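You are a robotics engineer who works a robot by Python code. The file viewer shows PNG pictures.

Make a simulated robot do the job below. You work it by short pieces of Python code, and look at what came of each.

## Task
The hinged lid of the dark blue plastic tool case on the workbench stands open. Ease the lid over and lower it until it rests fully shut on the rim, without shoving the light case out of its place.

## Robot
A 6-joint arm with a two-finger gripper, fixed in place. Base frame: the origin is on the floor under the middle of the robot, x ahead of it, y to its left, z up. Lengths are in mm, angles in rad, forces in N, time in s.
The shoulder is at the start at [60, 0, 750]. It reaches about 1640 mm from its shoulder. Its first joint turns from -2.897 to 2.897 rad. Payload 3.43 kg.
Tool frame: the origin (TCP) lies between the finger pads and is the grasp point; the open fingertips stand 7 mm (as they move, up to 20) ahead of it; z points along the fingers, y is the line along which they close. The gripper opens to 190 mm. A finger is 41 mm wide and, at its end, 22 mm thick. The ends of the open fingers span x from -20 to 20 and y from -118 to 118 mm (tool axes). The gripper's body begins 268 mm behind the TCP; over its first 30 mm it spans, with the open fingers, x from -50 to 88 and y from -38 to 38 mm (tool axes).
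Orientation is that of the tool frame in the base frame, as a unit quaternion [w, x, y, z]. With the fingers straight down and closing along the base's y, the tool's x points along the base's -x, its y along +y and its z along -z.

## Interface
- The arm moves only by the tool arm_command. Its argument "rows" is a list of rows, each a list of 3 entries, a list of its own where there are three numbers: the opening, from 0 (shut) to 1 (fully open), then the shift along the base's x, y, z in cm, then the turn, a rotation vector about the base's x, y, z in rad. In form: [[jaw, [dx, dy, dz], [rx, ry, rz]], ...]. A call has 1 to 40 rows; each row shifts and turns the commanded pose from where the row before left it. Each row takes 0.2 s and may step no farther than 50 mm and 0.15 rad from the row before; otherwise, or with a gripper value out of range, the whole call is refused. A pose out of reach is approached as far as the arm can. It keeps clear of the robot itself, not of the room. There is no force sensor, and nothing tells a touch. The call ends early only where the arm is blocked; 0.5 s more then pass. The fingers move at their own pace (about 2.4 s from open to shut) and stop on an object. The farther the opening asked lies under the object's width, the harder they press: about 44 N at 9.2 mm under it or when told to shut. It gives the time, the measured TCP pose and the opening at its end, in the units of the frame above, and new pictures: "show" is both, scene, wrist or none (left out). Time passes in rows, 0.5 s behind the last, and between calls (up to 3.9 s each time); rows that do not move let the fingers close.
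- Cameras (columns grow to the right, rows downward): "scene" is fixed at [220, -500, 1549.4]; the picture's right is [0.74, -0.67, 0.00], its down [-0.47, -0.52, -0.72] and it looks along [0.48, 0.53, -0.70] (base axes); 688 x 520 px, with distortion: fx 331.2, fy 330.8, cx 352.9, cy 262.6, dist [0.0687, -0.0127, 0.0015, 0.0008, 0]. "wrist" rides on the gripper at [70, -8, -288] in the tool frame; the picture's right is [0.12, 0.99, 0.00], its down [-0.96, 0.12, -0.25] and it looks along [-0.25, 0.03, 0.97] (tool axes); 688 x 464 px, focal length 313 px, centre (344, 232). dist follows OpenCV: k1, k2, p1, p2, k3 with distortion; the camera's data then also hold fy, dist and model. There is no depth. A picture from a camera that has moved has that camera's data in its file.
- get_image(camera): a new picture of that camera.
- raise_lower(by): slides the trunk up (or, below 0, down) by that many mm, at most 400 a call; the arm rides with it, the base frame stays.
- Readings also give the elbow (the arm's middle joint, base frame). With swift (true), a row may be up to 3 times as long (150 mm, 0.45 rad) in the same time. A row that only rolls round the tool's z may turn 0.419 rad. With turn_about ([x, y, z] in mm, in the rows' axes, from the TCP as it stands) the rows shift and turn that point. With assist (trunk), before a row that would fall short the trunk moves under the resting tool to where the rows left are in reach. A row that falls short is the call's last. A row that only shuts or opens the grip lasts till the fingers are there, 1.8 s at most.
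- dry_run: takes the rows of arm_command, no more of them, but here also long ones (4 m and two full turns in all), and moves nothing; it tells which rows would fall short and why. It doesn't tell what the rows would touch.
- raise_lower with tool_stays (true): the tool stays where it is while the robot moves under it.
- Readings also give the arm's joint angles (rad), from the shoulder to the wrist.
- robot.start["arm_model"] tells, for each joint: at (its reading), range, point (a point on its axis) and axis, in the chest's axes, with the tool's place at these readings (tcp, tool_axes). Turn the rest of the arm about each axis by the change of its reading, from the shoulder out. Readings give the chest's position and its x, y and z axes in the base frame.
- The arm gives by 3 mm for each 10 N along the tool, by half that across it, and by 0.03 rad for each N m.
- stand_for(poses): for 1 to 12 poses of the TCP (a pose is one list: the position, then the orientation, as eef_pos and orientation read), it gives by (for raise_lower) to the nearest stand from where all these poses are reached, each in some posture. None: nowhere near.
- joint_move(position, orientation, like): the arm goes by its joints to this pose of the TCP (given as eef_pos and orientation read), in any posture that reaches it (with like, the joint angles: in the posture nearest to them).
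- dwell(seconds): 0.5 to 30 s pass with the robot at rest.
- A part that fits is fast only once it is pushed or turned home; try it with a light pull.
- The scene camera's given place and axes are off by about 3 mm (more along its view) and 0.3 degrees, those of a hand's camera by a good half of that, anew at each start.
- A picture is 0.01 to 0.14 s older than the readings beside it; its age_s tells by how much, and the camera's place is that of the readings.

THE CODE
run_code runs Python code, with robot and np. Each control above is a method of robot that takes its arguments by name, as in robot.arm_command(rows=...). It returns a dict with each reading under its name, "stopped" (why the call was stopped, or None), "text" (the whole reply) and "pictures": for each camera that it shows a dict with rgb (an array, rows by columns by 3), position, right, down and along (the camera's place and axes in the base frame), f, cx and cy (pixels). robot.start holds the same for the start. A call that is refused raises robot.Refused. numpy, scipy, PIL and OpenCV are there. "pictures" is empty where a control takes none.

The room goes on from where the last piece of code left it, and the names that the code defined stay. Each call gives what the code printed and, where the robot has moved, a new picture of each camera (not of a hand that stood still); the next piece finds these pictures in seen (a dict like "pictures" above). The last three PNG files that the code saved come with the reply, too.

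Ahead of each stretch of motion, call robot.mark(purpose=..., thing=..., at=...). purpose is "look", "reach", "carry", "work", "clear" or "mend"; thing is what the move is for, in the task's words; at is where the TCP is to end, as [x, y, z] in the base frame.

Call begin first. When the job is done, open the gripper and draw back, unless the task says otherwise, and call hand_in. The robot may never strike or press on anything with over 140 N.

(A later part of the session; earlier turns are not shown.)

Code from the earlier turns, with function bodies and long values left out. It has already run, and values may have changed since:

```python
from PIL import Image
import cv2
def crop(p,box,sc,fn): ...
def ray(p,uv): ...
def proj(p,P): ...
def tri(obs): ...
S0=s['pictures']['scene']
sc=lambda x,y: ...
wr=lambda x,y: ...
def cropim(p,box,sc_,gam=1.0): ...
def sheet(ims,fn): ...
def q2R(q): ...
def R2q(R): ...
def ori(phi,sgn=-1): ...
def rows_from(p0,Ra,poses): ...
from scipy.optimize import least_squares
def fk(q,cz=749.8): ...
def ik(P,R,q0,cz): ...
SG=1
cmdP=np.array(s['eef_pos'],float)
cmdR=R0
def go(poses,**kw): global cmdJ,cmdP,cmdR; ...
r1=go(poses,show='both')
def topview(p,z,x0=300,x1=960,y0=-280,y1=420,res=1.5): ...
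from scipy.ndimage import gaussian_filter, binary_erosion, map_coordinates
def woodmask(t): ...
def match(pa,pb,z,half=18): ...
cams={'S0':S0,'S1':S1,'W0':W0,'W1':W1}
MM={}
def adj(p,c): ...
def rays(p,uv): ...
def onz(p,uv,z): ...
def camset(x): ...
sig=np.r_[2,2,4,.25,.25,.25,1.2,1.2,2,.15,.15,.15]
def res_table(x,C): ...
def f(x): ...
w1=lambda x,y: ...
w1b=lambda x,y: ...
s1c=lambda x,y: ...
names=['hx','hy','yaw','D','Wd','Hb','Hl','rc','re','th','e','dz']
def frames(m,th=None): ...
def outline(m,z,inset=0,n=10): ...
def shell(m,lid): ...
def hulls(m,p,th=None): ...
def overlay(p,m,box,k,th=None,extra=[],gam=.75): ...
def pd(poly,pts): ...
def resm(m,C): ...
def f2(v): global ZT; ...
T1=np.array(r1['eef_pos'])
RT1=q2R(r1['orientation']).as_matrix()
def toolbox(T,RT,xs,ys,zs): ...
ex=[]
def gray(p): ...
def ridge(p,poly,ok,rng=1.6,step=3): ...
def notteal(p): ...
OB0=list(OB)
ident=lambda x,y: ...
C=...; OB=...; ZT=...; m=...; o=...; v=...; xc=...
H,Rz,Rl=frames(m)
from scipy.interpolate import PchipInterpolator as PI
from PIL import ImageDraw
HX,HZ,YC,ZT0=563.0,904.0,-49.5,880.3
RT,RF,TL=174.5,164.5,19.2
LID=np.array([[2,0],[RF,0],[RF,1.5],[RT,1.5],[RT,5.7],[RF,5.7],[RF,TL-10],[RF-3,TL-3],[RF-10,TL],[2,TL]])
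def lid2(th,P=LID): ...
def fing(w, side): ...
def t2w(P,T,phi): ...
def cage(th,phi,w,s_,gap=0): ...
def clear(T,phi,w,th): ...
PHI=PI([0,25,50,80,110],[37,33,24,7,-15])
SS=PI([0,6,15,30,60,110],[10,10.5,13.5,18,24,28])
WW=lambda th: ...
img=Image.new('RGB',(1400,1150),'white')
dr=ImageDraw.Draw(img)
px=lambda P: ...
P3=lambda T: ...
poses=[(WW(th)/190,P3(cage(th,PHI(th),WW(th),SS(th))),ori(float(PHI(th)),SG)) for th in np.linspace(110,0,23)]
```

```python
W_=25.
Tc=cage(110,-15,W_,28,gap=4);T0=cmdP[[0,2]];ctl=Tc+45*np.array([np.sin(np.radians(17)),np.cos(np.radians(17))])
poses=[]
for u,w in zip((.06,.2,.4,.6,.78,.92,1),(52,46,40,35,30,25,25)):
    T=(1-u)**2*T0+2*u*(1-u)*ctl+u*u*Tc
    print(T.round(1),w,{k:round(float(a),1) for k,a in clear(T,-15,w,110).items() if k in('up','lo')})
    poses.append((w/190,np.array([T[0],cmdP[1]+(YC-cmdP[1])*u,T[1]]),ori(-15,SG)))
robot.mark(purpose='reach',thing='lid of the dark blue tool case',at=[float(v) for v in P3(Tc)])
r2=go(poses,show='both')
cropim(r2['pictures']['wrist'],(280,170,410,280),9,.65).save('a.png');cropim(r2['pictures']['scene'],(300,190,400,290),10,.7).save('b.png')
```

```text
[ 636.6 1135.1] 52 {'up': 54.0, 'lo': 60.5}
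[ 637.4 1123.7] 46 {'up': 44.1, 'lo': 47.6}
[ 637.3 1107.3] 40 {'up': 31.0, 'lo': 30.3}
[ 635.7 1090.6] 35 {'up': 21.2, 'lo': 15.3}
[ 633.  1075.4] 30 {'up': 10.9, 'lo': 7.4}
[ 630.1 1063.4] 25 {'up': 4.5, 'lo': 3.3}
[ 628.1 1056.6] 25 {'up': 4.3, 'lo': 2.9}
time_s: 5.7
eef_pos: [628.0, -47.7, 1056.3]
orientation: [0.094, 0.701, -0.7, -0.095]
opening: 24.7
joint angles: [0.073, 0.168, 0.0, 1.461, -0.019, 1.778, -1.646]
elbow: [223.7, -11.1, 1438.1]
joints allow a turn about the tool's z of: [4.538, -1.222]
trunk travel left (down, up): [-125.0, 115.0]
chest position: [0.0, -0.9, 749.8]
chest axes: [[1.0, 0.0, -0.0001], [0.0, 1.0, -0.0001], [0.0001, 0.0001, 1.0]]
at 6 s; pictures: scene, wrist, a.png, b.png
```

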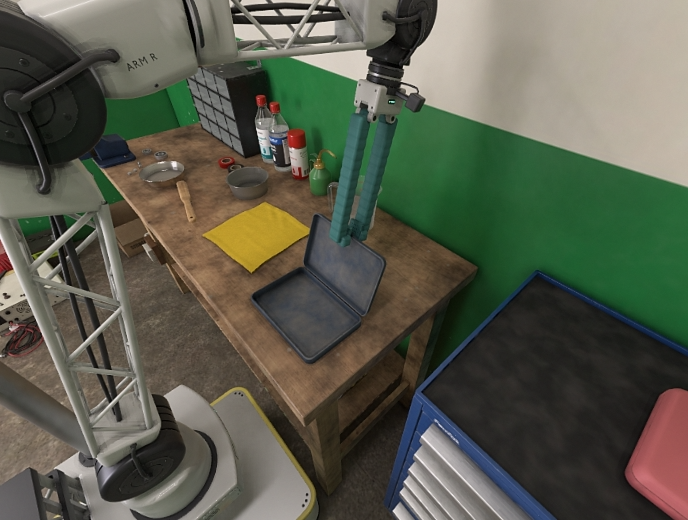

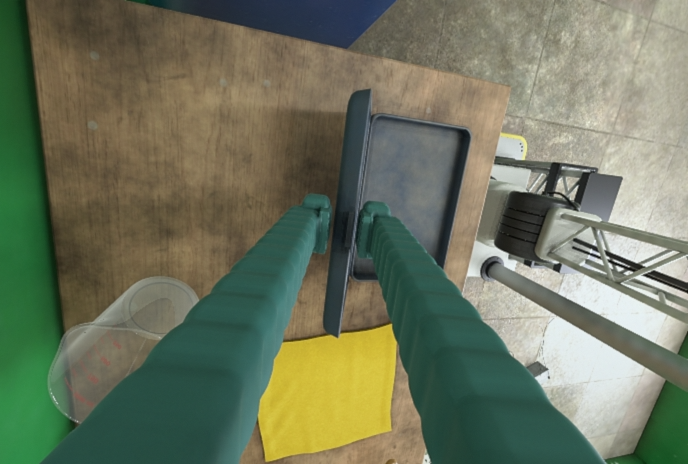

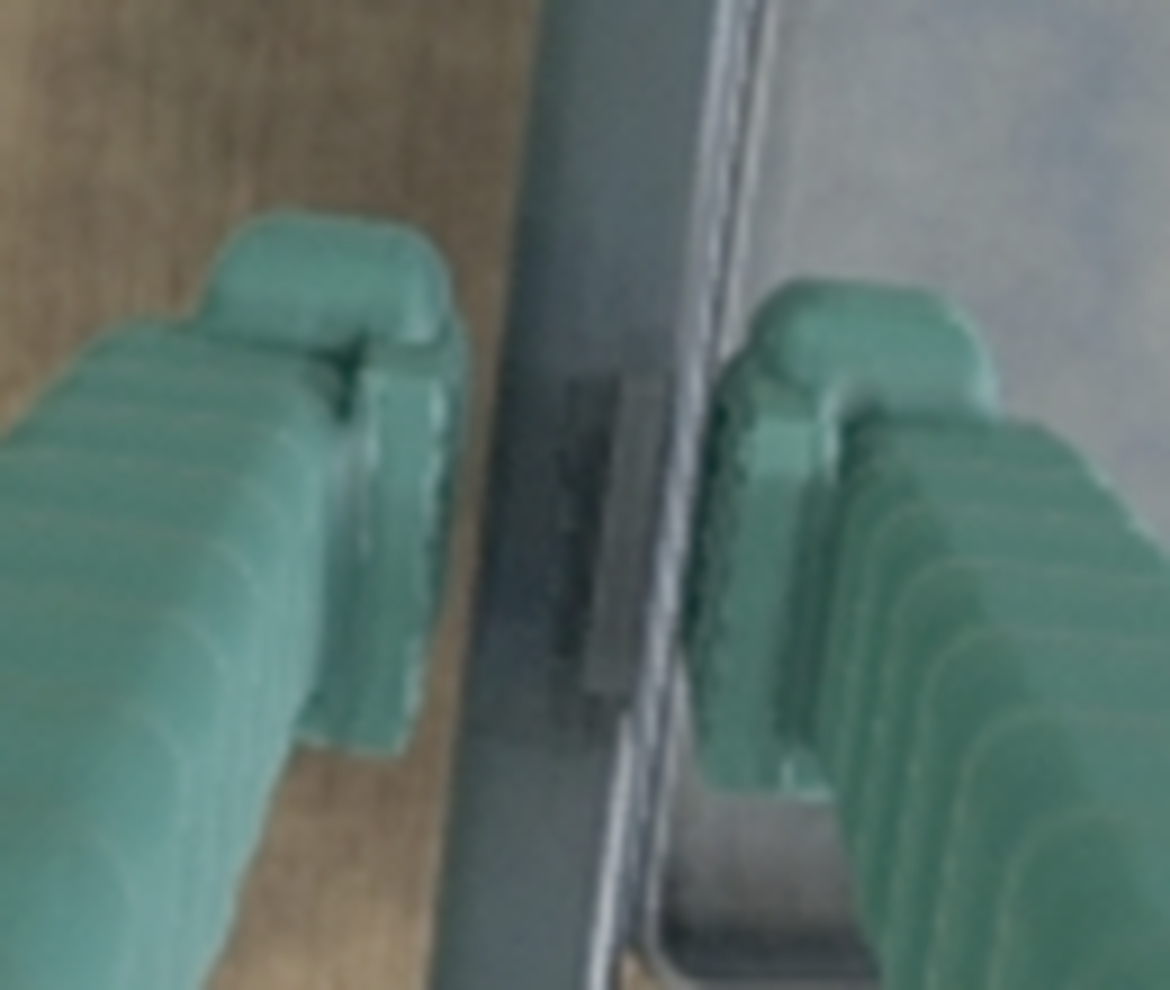

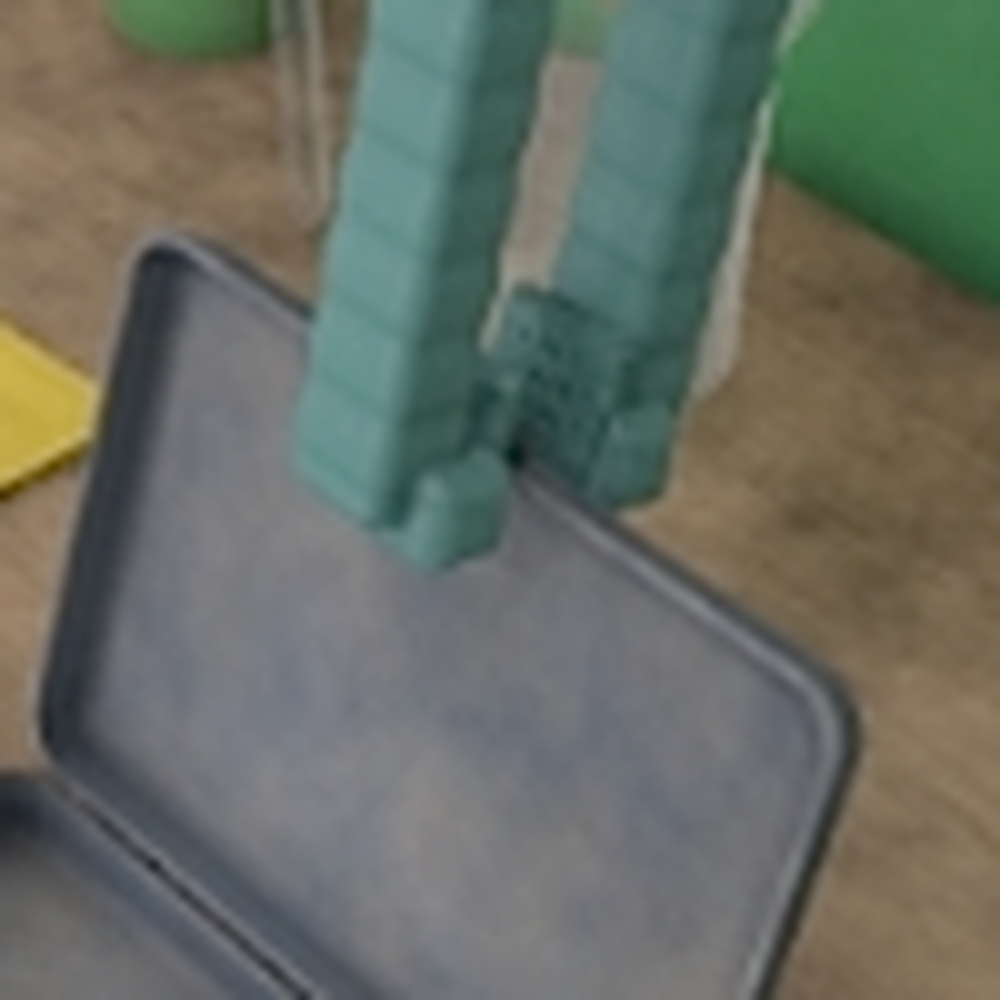

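```python
def base_shift(p,ref=S0):
    g=lambda q:gaussian_filter(np.log(np.asarray(q['rgb']).astype(float)[...,0]+5),.6).astype(np.float32)
    a,b=g(ref),g(p);out=[]
    for (cx,cy) in ((308,358),(256,298),(357,322)):
        h,mm=8,8;c=cv2.matchTemplate(b[cy-h-mm:cy+h+mm+1,cx-h-mm:cx+h+mm+1],a[cy-h:cy+h+1,cx-h:cx+h+1],cv2.TM_CCOEFF_NORMED)
        j,i=np.unravel_index(c.argmax(),c.shape)
        if 0<min(i,j) and max(i,j)<2*mm:
            i,j=i+.5*(c[j,i-1]-c[j,i+1])/(c[j,i-1]-2*c[j,i]+c[j,i+1]),j+.5*(c[j-1,i]-c[j+1,i])/(c[j-1,i]-2*c[j,i]+c[j+1,i])
        out.append(((onz(C['S0'],[[cx+i-mm,cy+j-mm]],900)-onz(C['S0'],[[cx,cy]],900))[0,:2].round(1),round(float(c.max()),2)))
    return out
def arc(ths,ws,wgeo=None):
    wgeo=wgeo or ws
    return [(w/190,P3(cage(th,float(PHI(th)),wg,float(SS(th)))),ori(float(PHI(th)),SG)) for th,w,wg in zip(ths,ws,wgeo)]
robot.mark(purpose='work',thing='lid of the dark blue tool case',at=[float(v) for v in P3(cage(45,float(PHI(45)),32,float(SS(45))))])
r3=go(arc([107.3,105.3,103],[25]*3),show='both')
bs=base_shift(r3['pictures']['scene']);print(bs)
if np.linalg.norm(bs[0][0])<2.5:
    ths=[101,98,94.3,90.3,86.3,82.3,78.3,74.3,70,65.5,61,56.5,52.3,48.7,46.2,45]
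    ws=[25]*11+[32]*5;wg=[25]*12+[30]+[32]*3
    r4=go(arc(ths,ws,wg),show='both');print(base_shift(r4['pictures']['scene']))
    cropim(r4['pictures']['wrist'],(280,170,410,280),9,.65).save('a.png');cropim(r4['pictures']['scene'],(235,210,385,380),6,.7).save('b.png')
```

```text
time_s: 6.7
eef_pos: [612.6, -49.3, 1064.3]
orientation: [0.057, 0.705, -0.704, -0.06]
opening: 24.7
joint angles: [0.082, 0.087, 0.0, 1.534, -0.01, 1.686, -1.655]
elbow: [170.4, -7.4, 1450.9]
joints allow a turn about the tool's z of: [4.538, -1.222]
trunk travel left (down, up): [-125.0, 115.0]
chest position: [0.0, -0.9, 749.8]
chest axes: [[1.0, 0.0, -0.0001], [0.0, 1.0, 0.0], [0.0001, 0.0, 1.0]]
[(array([-0. , -0.1]), 1.0), (array([ 0., -0.]), 0.99), (array([ 0.1, -0. ]), 0.99)]
time_s: 10.4
eef_pos: [456.9, -48.8, 1033.0]
orientation: [-0.158, 0.69, -0.688, 0.159]
opening: 31.6
joint angles: [0.227, -0.494, 0.0, 2.136, 0.113, 1.058, -1.836]
elbow: [-225.7, 64.8, 1396.2]
joints allow a turn about the tool's z of: [4.712, -1.047]
trunk travel left (down, up): [-125.0, 115.0]
chest position: [-0.1, -0.9, 749.8]
chest axes: [[1.0, 0.0, 0.0], [0.0, 1.0, 0.0], [0.0, 0.0, 1.0]]
[(array([ 0.1, -0.1]), 0.99), (array([0.1, 0. ]), 1.0), (array([-7.2, -1. ]), 0.78)]
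at 10 s; pictures: scene, wrist, a.png, b.png
```

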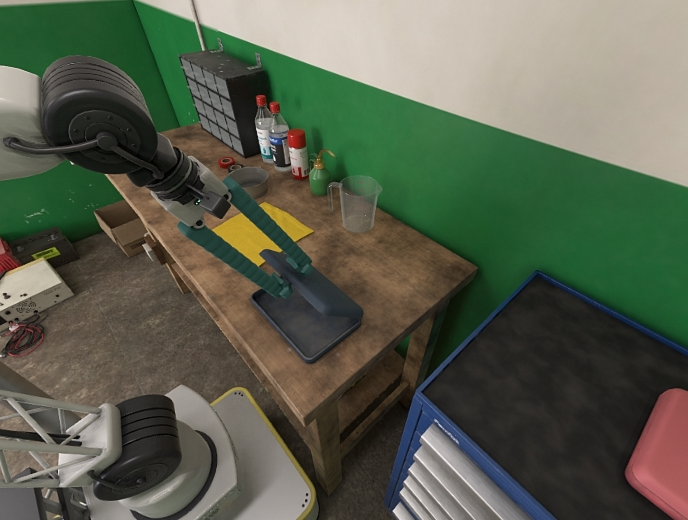

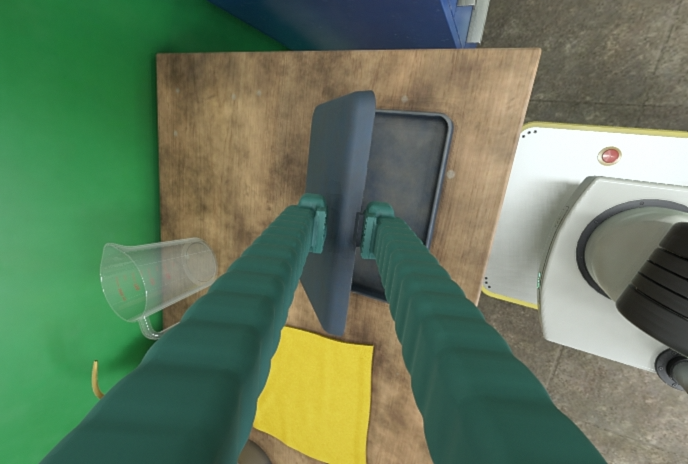

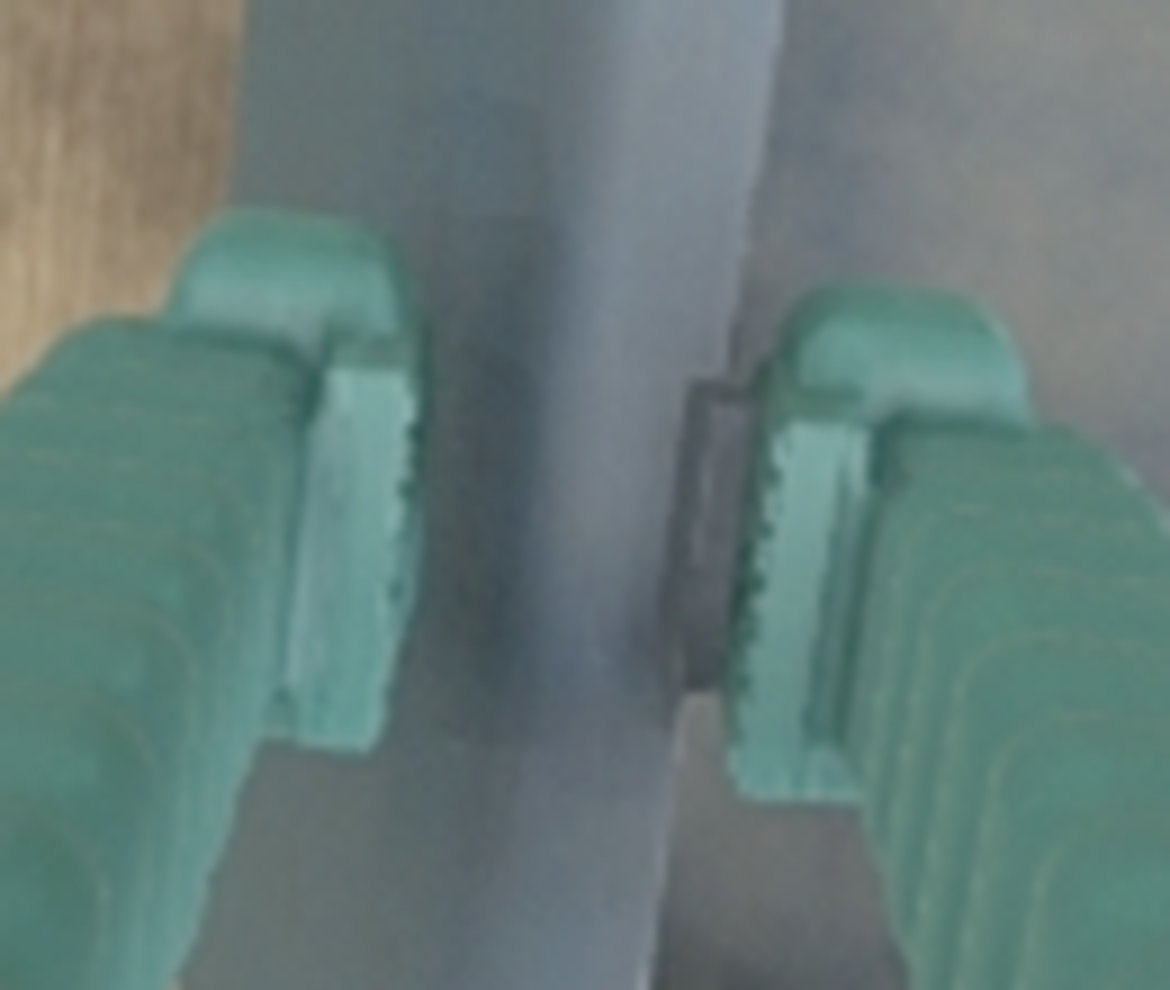

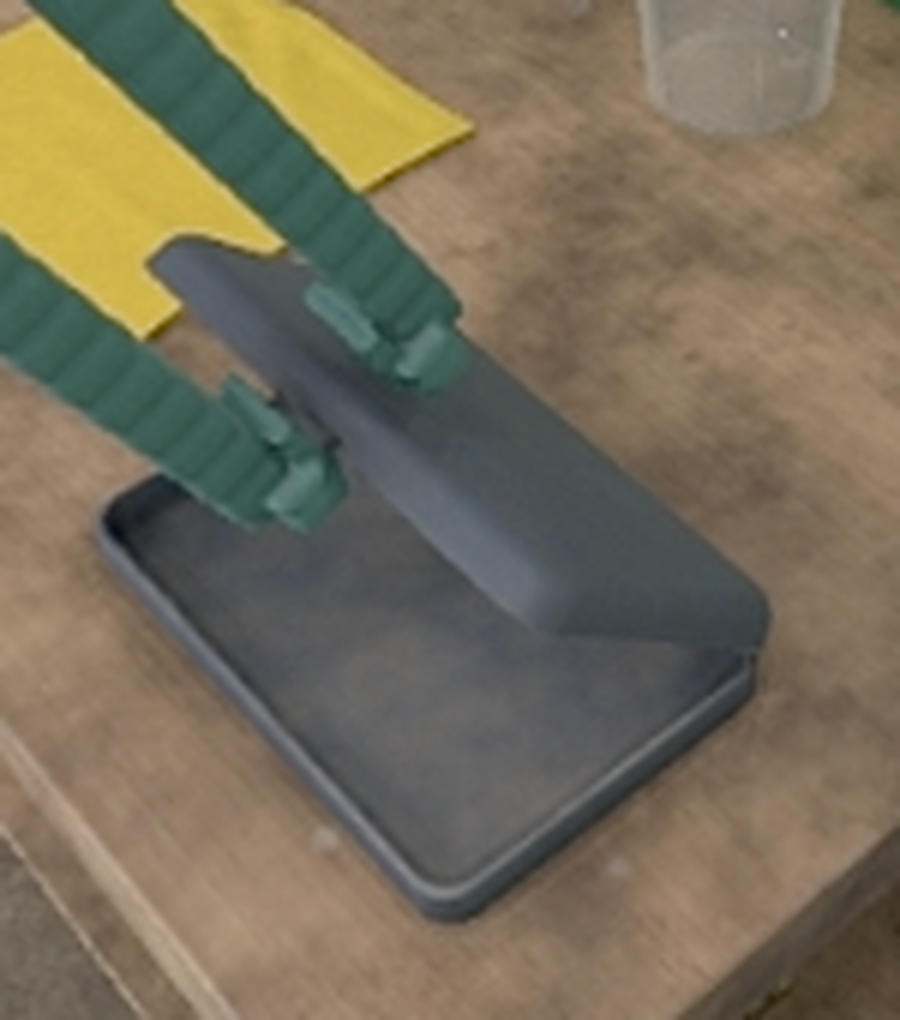

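```python
cams['W2']=r2['pictures']['wrist'];cams['W4']=seen['wrist'];cams['S4']=seen['scene']
print(r4['pictures']['wrist']['position'],seen['wrist']['position'])
C=camset(xc)
for a,b in (('W0','W4'),('W1','W4'),('W0','W2'),('S4','W4')):
    MM[a,b]=match(C[a],C[b],xc[12],half=14)
    if MM[a,b]:
        d=np.array([k[3] for k in MM[a,b]]);print(a,b,len(d),d.mean(0).round(1),d.std(0).round(1))
o=least_squares(f,xc,loss='soft_l1');xc=o.x;print(o.x.round(2),np.std(o.fun[:-12])*1.5,np.sqrt(np.diag(np.linalg.inv(o.jac.T@o.jac))).round(2))
C=camset(xc);ZT=xc[12]
m2=dict(m);m2.update(hx=HX,hy=-48.7,yaw=0,D=RF-2.3,e=2.3,Hb=HZ-ZT,dz=0,rc=15,Wd=248)
def fing3(T,phi,w,xs=(20,-20)):
    out=[]
    for sd in(1,-1):
        P=t2w(fing(w,sd),np.array([T[0],T[2]]),phi)
        out.append(np.c_[P[:,0],np.full(len(P),T[1]-20),P[:,1]])
    return out
def tab3(th):
    P=lid2(th)[2:6];return [np.c_[P[:,0],np.full(4,y),P[:,1]] for y in(-65,-34.5)]
ex=fing3(r4['eef_pos'],float(PHI(45)),31.6)+tab3(45)
overlay(C['S4'],m2,(235,230,375,370),8,th=45,extra=ex).save('a.png');overlay(C['W4'],m2,(290,80,470,345),5,th=45,extra=tab3(45)).save('b.png')
```

```text
[ 338.6 -120.1 1295.9] [ 338.6 -120.1 1295.9]
W0 W4 99 [-1.9  1.1  0. ] [0.3 0.3 0. ]
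W1 W4 130 [-1.8  0.9  0. ] [0.2 0.3 0. ]
W0 W2 90 [-2.4  1.3  0. ] [0.2 0.2 0. ]
S4 W4 149 [-1.8  0.9  0. ] [0.2 0.3 0. ]
[  2.28  -1.42  -4.16   0.02   0.37  -0.25  -0.8    3.07   0.69  -0.23
   0.28  -0.1  879.84] 0.6375121876995677 [1.05 0.67 1.3  0.03 0.08 0.05 0.5  0.55 1.08 0.03 0.04 0.08 0.26]
at 10 s; pictures: a.png, b.png
```

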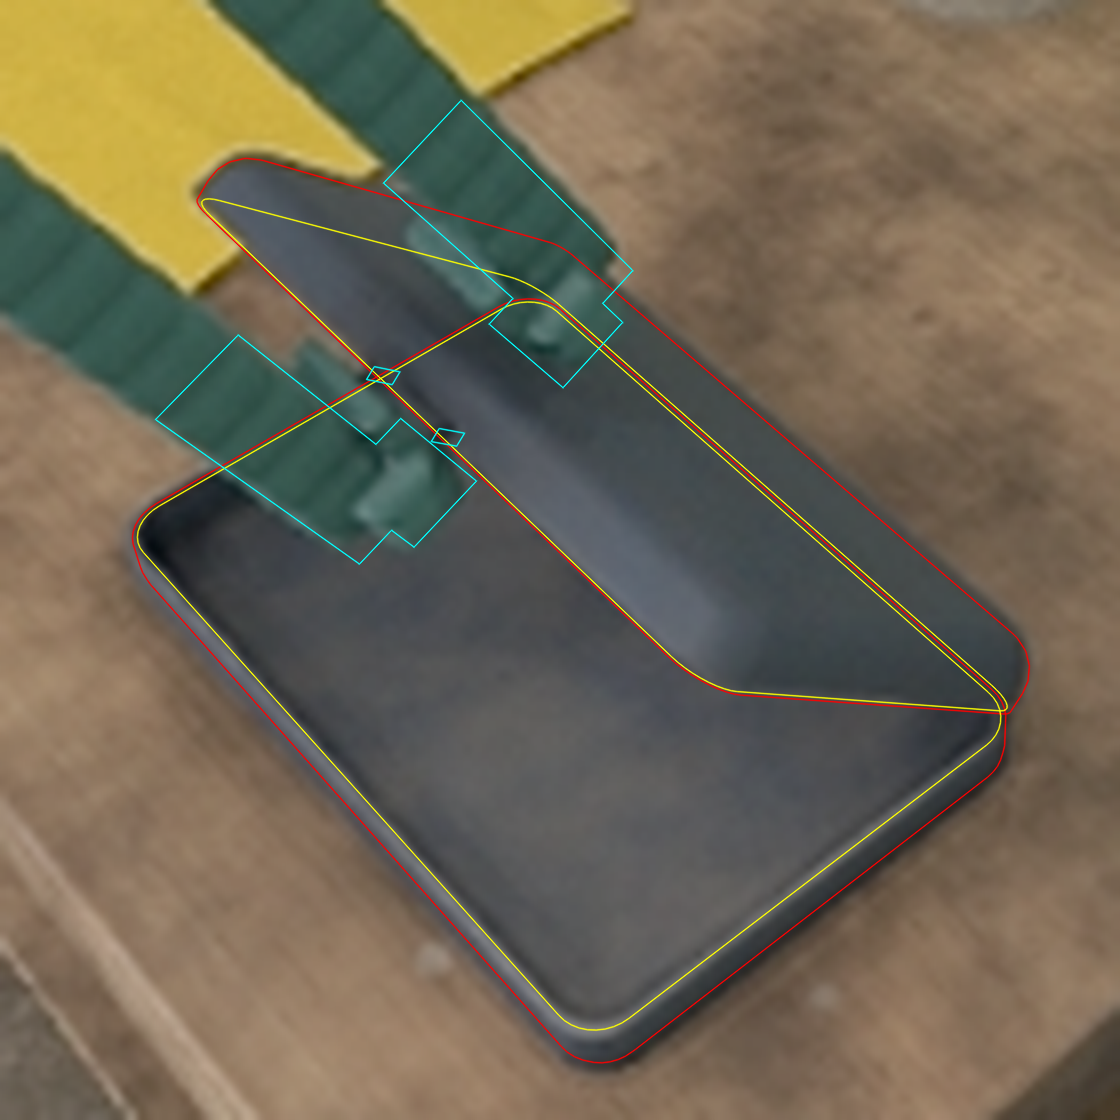

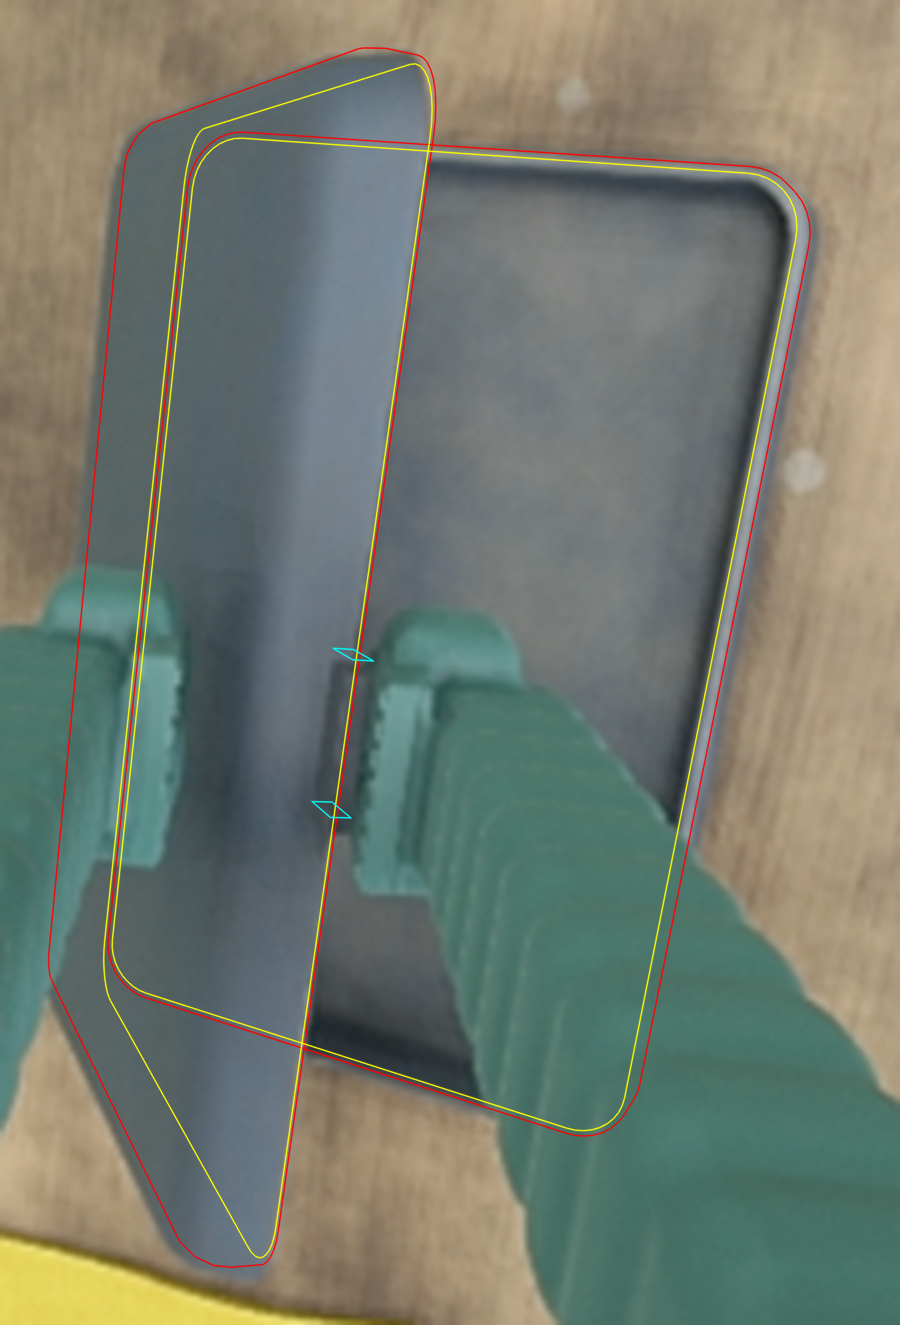

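```python
def peak(p,uv,n_):
    g=gray(p);o_=np.arange(-2,2.01,.05);n_=np.array(n_,float)/np.linalg.norm(n_);t=np.array([-n_[1],n_[0]])
    pr=np.mean([map_coordinates(g,(np.array(uv)+k*t+o_[:,None]*n_)[:,::-1].T,order=3) for k in range(-3,4)],0);return np.array(uv)+o_[pr.argmax()]*n_
w4=lambda x,y:(290+x/5-.5,80+y/5-.5)
L=[('W4',[peak(C['W4'],w4(*a),(1,.2)) for a in((795,270),(760,460),(720,660),(700,760))]),('W1',[w1(*a) for a in((982,340),(955,505),(920,700),(891,855))]),('W0',[wr(*a) for a in((260,107),(500,137),(750,167))]),('S0',[sc(*a) for a in((150,725),(250,835),(350,943))])]
for z in(900,902,904):print(z,[(c,onz(C[c],uv,z)[:,0].round(1)) for c,uv in L])
sheet([cropim(C['S4'],(262,255,322,310),12,.6)],'a.png')
```

```text
900 [('W4', array([398.9, 398.6, 398.4, 398.2])), ('W1', array([398.3, 396.4, 395.1, 394.5])), ('W0', array([399.4, 399. , 398.2])), ('S0', array([394.7, 395.3, 396.5]))]
902 [('W4', array([398.6, 398.3, 398.1, 397.9])), ('W1', array([399.5, 397.7, 396.4, 395.8])), ('W0', array([399.5, 399.2, 398.4])), ('S0', array([394.2, 394.8, 395.9]))]
904 [('W4', array([398.3, 398. , 397.8, 397.6])), ('W1', array([400.8, 398.9, 397.6, 397. ])), ('W0', array([399.7, 399.3, 398.5])), ('S0', array([393.7, 394.2, 395.4]))]
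at 10 s; pictures: a.png
```

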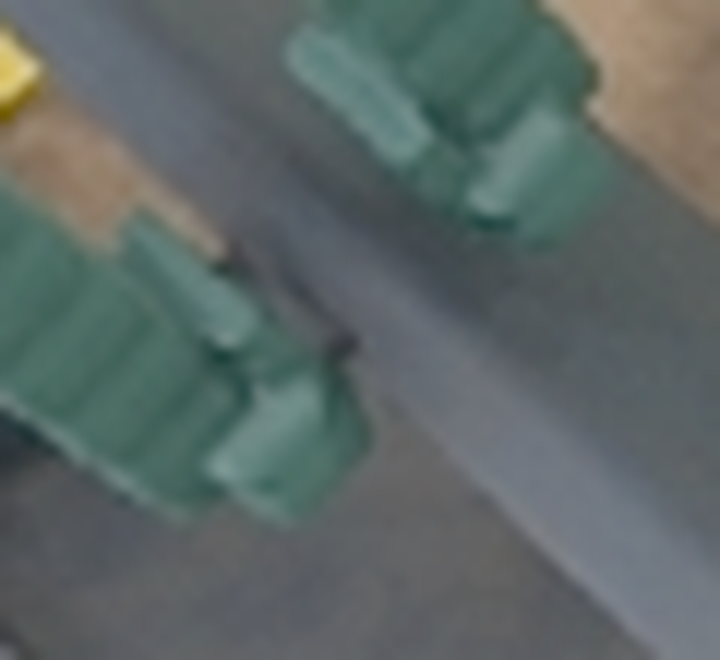

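```python
HX=561.9
ths=[43.8,41.2,37.6,33.6,29.6,25.6,21.6,17.8,14.4,11.6,9.8,9]
ws=[32,40,40,40,40,49,49,49,49,49,49,49];wg=[32,32,38,40,40,40,47,49,49,49,49,49]
poses=arc(ths,ws,wg)
for th,w,p in zip(ths,wg,poses):print(th,p[1].round(1),{k:round(float(a),1) for k,a in clear(p[1][[0,2]],float(PHI(th)),w,th).items()})
robot.mark(purpose='work',thing='lid of the dark blue tool case',at=[float(v) for v in poses[-1][1]])
r5=go(poses,show='both');print(base_shift(r5['pictures']['scene']))
S5=adj(r5['pictures']['scene'],xc[:6]);W5=adj(r5['pictures']['wrist'],xc[6:12]);m2['hx']=HX
overlay(S5,m2,(235,240,375,380),8,th=9,extra=tab3(9)).save('a.png');overlay(W5,m2,(290,80,470,345),5,th=9,extra=tab3(9)).save('b.png');cropim(W5,(290,170,420,280),9,.65).save('c.png')
```

```text
43.8 [ 453.4  -49.5 1031. ] {'up': 7.5, 'lo': 0.0, 'base': 92.3, 'tab': 116.0}
41.2 [ 447.6  -49.5 1026. ] {'up': 6.8, 'lo': 0.0, 'base': 86.8, 'tab': 110.5}
37.6 [ 442.7  -49.5 1020.1] {'up': 11.6, 'lo': 0.0, 'base': 79.0, 'tab': 102.7}
33.6 [ 435.7  -49.5 1012.1] {'up': 12.4, 'lo': 0.0, 'base': 69.7, 'tab': 93.4}
29.6 [ 428.5  -49.5 1003. ] {'up': 11.1, 'lo': 0.0, 'base': 60.0, 'tab': 83.7}
25.6 [422.  -49.5 993.5] {'up': 9.8, 'lo': 0.0, 'base': 50.1, 'tab': 73.6}
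21.6 [419.2 -49.5 985.5] {'up': 14.5, 'lo': 0.0, 'base': 41.0, 'tab': 63.5}
17.8 [415.2 -49.5 976.5] {'up': 14.7, 'lo': 0.0, 'base': 33.0, 'tab': 53.6}
14.4 [411.5 -49.5 967.7] {'up': 13.3, 'lo': 0.0, 'base': 26.7, 'tab': 44.4}
11.6 [408.7 -49.5 960.5] {'up': 12.3, 'lo': 0.0, 'base': 21.8, 'tab': 36.9}
9.8 [407.2 -49.5 955.8] {'up': 11.6, 'lo': 0.0, 'base': 18.5, 'tab': 32.1}
9 [406.6 -49.5 953.6] {'up': 11.3, 'lo': 0.0, 'base': 17.0, 'tab': 29.9}
time_s: 13.3
eef_pos: [405.7, -49.7, 954.0]
orientation: [0.219, -0.671, 0.673, -0.22]
opening: 48.8
joint angles: [0.442, -0.667, 0.0, 2.421, 0.342, 0.833, -2.168]
elbow: [-302.2, 169.1, 1333.4]
joints allow a turn about the tool's z of: [5.236, -0.873]
trunk travel left (down, up): [-125.0, 115.0]
chest position: [-0.1, -0.8, 749.8]
chest axes: [[1.0, 0.0, 0.0], [0.0, 1.0, -0.0002], [0.0, 0.0002, 1.0]]
[(array([0.9, 0.3]), 0.75), (array([-1.7, -1.7]), 0.67), (array([0.2, 1.3]), 0.72)]
at 13 s; pictures: scene, wrist, a.png, b.png, c.png
```

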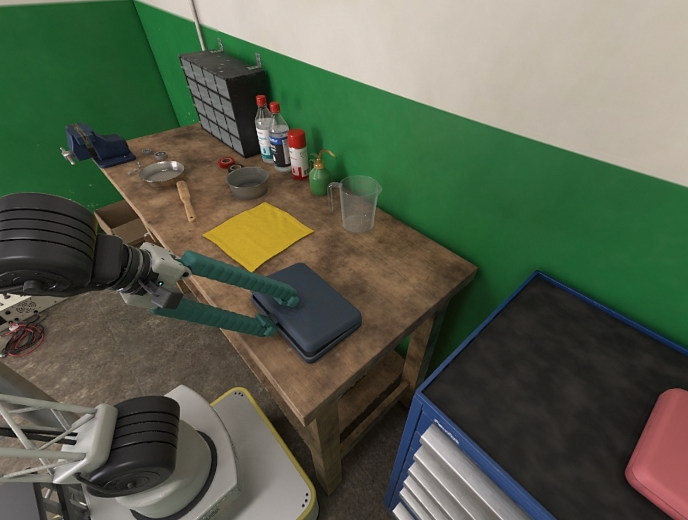

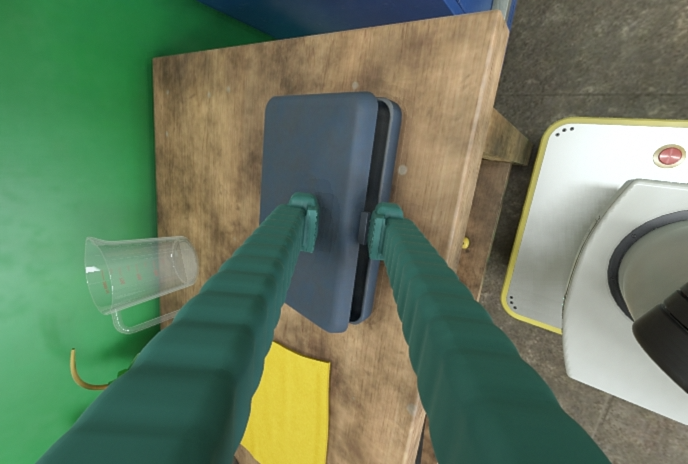

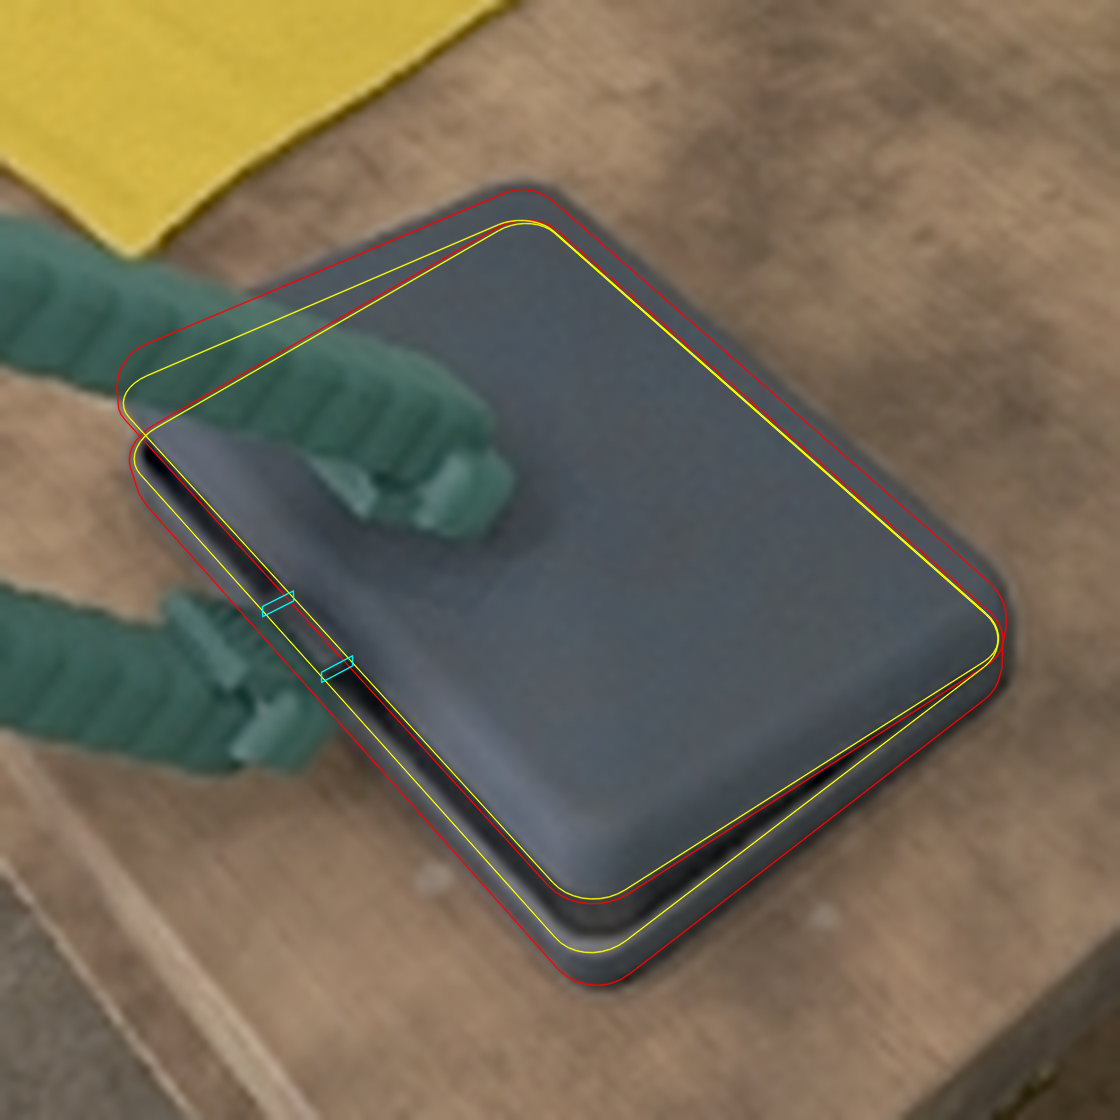

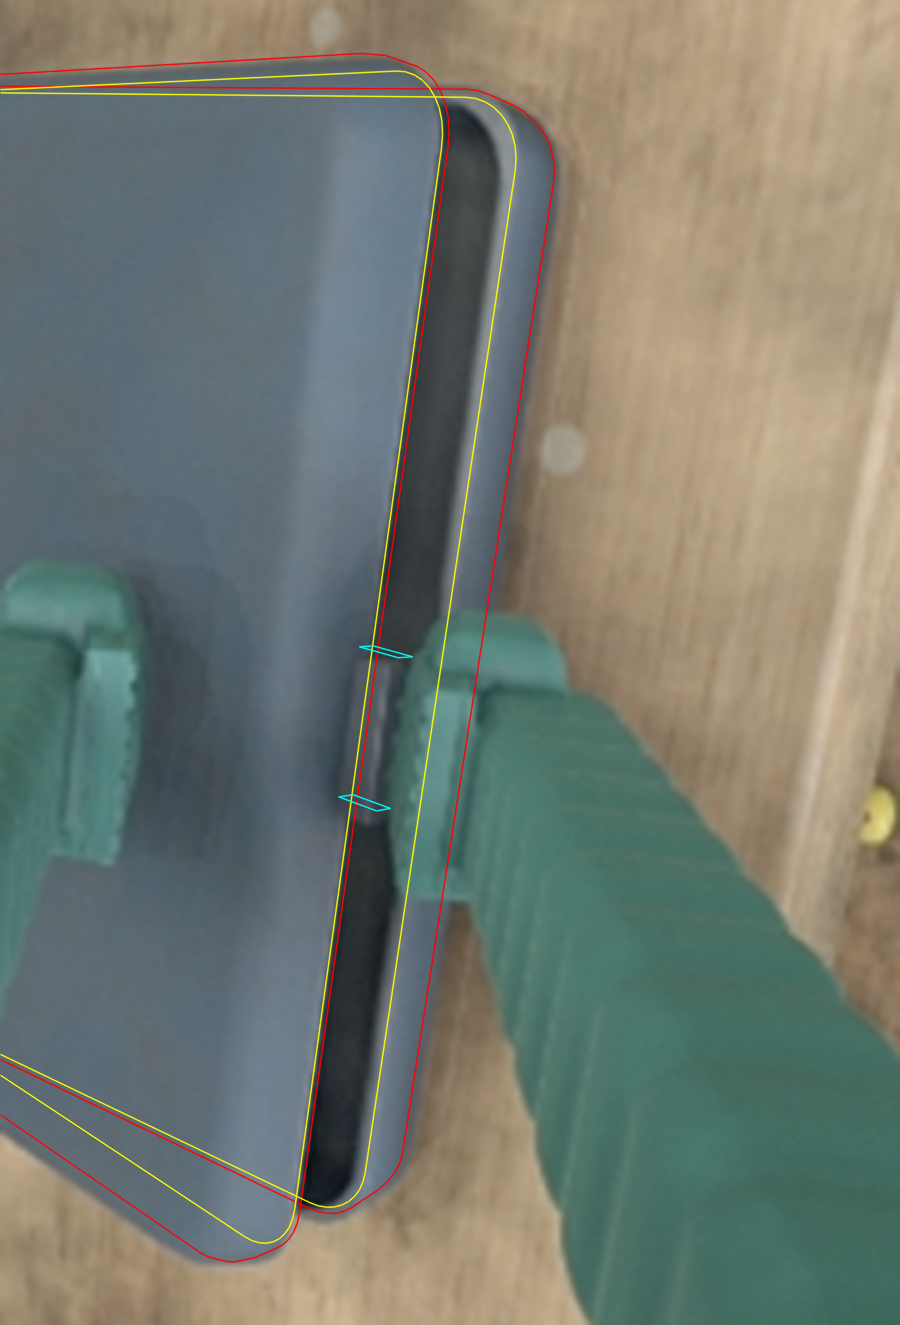

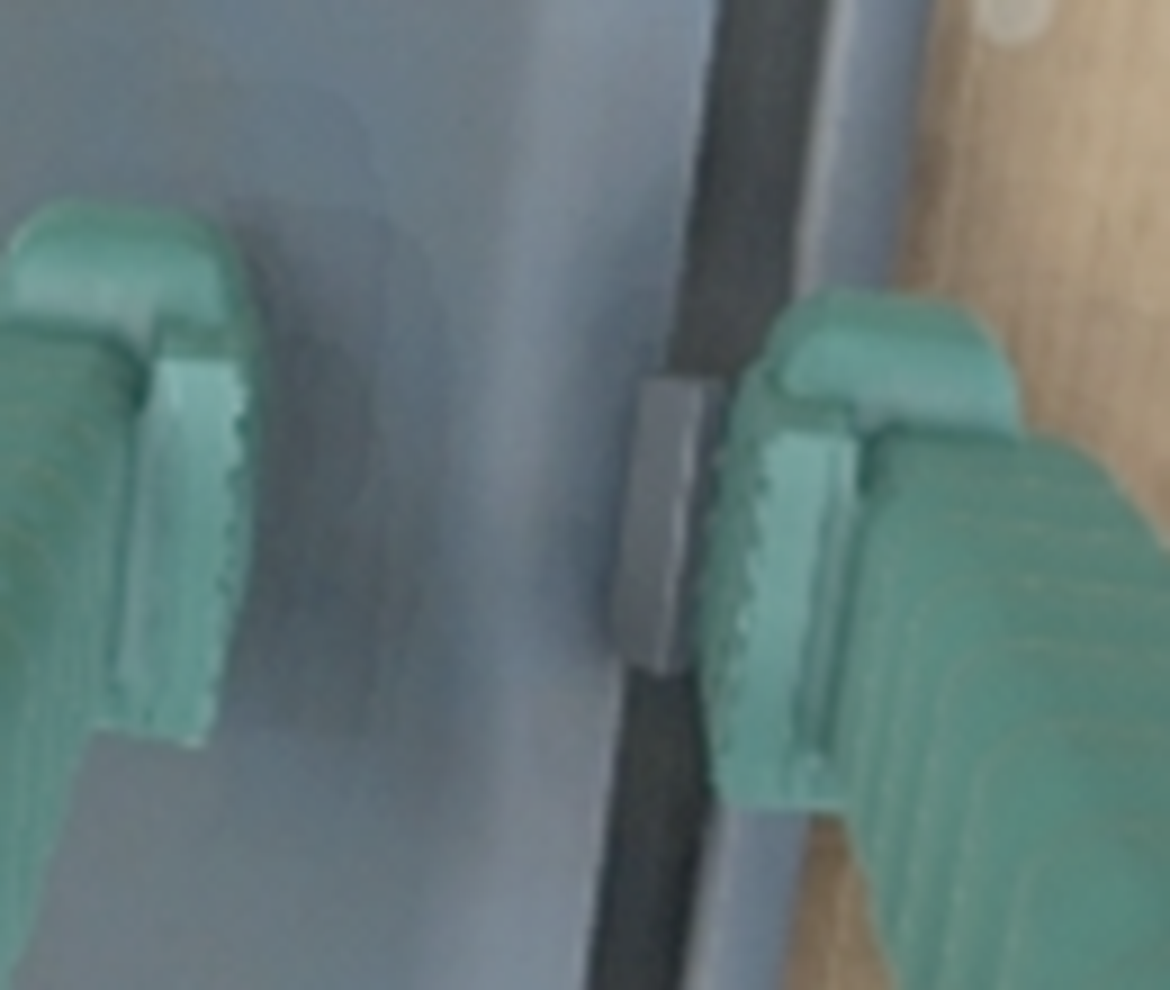

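```python
HX=562.5
ths=[8.3,7,5.5,4,2.7,1.6,.7,.1]
poses=arc(ths,[49]*8)
j,P,R=poses[-1]
poses+=[(j,P+[-1.5,0,0],R),(j,P+[-3.5,0,0],R),(j,P+[-6,0,.5],R)]
for th,p in zip(ths+[0]*3,poses):print(th,p[1].round(1),{k:round(float(a),1) for k,a in clear(p[1][[0,2]],float(PHI(th)),49,th).items()})
d=robot.dry_run(rows=rows_from(cmdP,cmdR,poses))['text'];print(d)
if 'every row is in reach' in d:
    robot.mark(purpose='work',thing='lid of the dark blue tool case',at=[float(v) for v in poses[-1][1]])
    r6=go(poses,show='both')
    S6=adj(r6['pictures']['scene'],xc[:6]);W6=adj(r6['pictures']['wrist'],xc[6:12]);m2['hx']=563
    cropim(S6,(235,240,375,380),8,.7).save('a.png');overlay(W6,m2,(250,70,430,345),5,th=0,extra=tab3(0)).save('b.png');cropim(W6,(290,80,420,280),6,.65).save('c.png')
```

```text
8.3 [406.7 -49.5 951.7] {'up': 11.0, 'lo': 0.0, 'base': 15.6, 'tab': 27.9}
7 [405.9 -49.5 948.2] {'up': 10.4, 'lo': 0.0, 'base': 13.0, 'tab': 24.3}
5.5 [405.1 -49.5 943.9] {'up': 9.5, 'lo': 0.0, 'base': 9.7, 'tab': 19.9}
4 [404.5 -49.5 939.5] {'up': 8.6, 'lo': 0.0, 'base': 6.4, 'tab': 15.4}
2.7 [404.2 -49.5 935.7] {'up': 7.7, 'lo': 0.0, 'base': 4.3, 'tab': 11.6}
1.6 [403.9 -49.5 932.4] {'up': 7.0, 'lo': 0.0, 'base': 4.2, 'tab': 8.3}
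0.7 [403.8 -49.5 929.8] {'up': 6.3, 'lo': 0.0, 'base': 4.3, 'tab': 5.5}
0.1 [403.7 -49.5 927.9] {'up': 5.8, 'lo': 0.0, 'base': 4.4, 'tab': 3.7}
0 [402.2 -49.5 927.9] {'up': 6.1, 'lo': 1.1, 'base': 5.9, 'tab': 3.7}
0 [400.2 -49.5 927.9] {'up': 6.1, 'lo': 2.7, 'base': 7.9, 'tab': 3.7}
0 [397.7 -49.5 928.4] {'up': 6.6, 'lo': 4.5, 'base': 10.4, 'tab': 4.2}
every row is in reach
time_s: 16.0
eef_pos: [398.4, -49.5, 929.9]
orientation: [0.223, -0.67, 0.671, -0.224]
opening: 48.8
joint angles: [0.499, -0.681, 0.0, 2.48, 0.407, 0.803, -2.271]
elbow: [-296.9, 194.2, 1330.5]
joints allow a turn about the tool's z of: [5.236, -0.698]
trunk travel left (down, up): [-125.0, 115.0]
chest position: [-0.2, -1.0, 749.8]
chest axes: [[1.0, 0.0, 0.0001], [0.0, 1.0, 0.0002], [-0.0001, -0.0002, 1.0]]
at 16 s; pictures: scene, wrist, a.png, b.png, c.png
```

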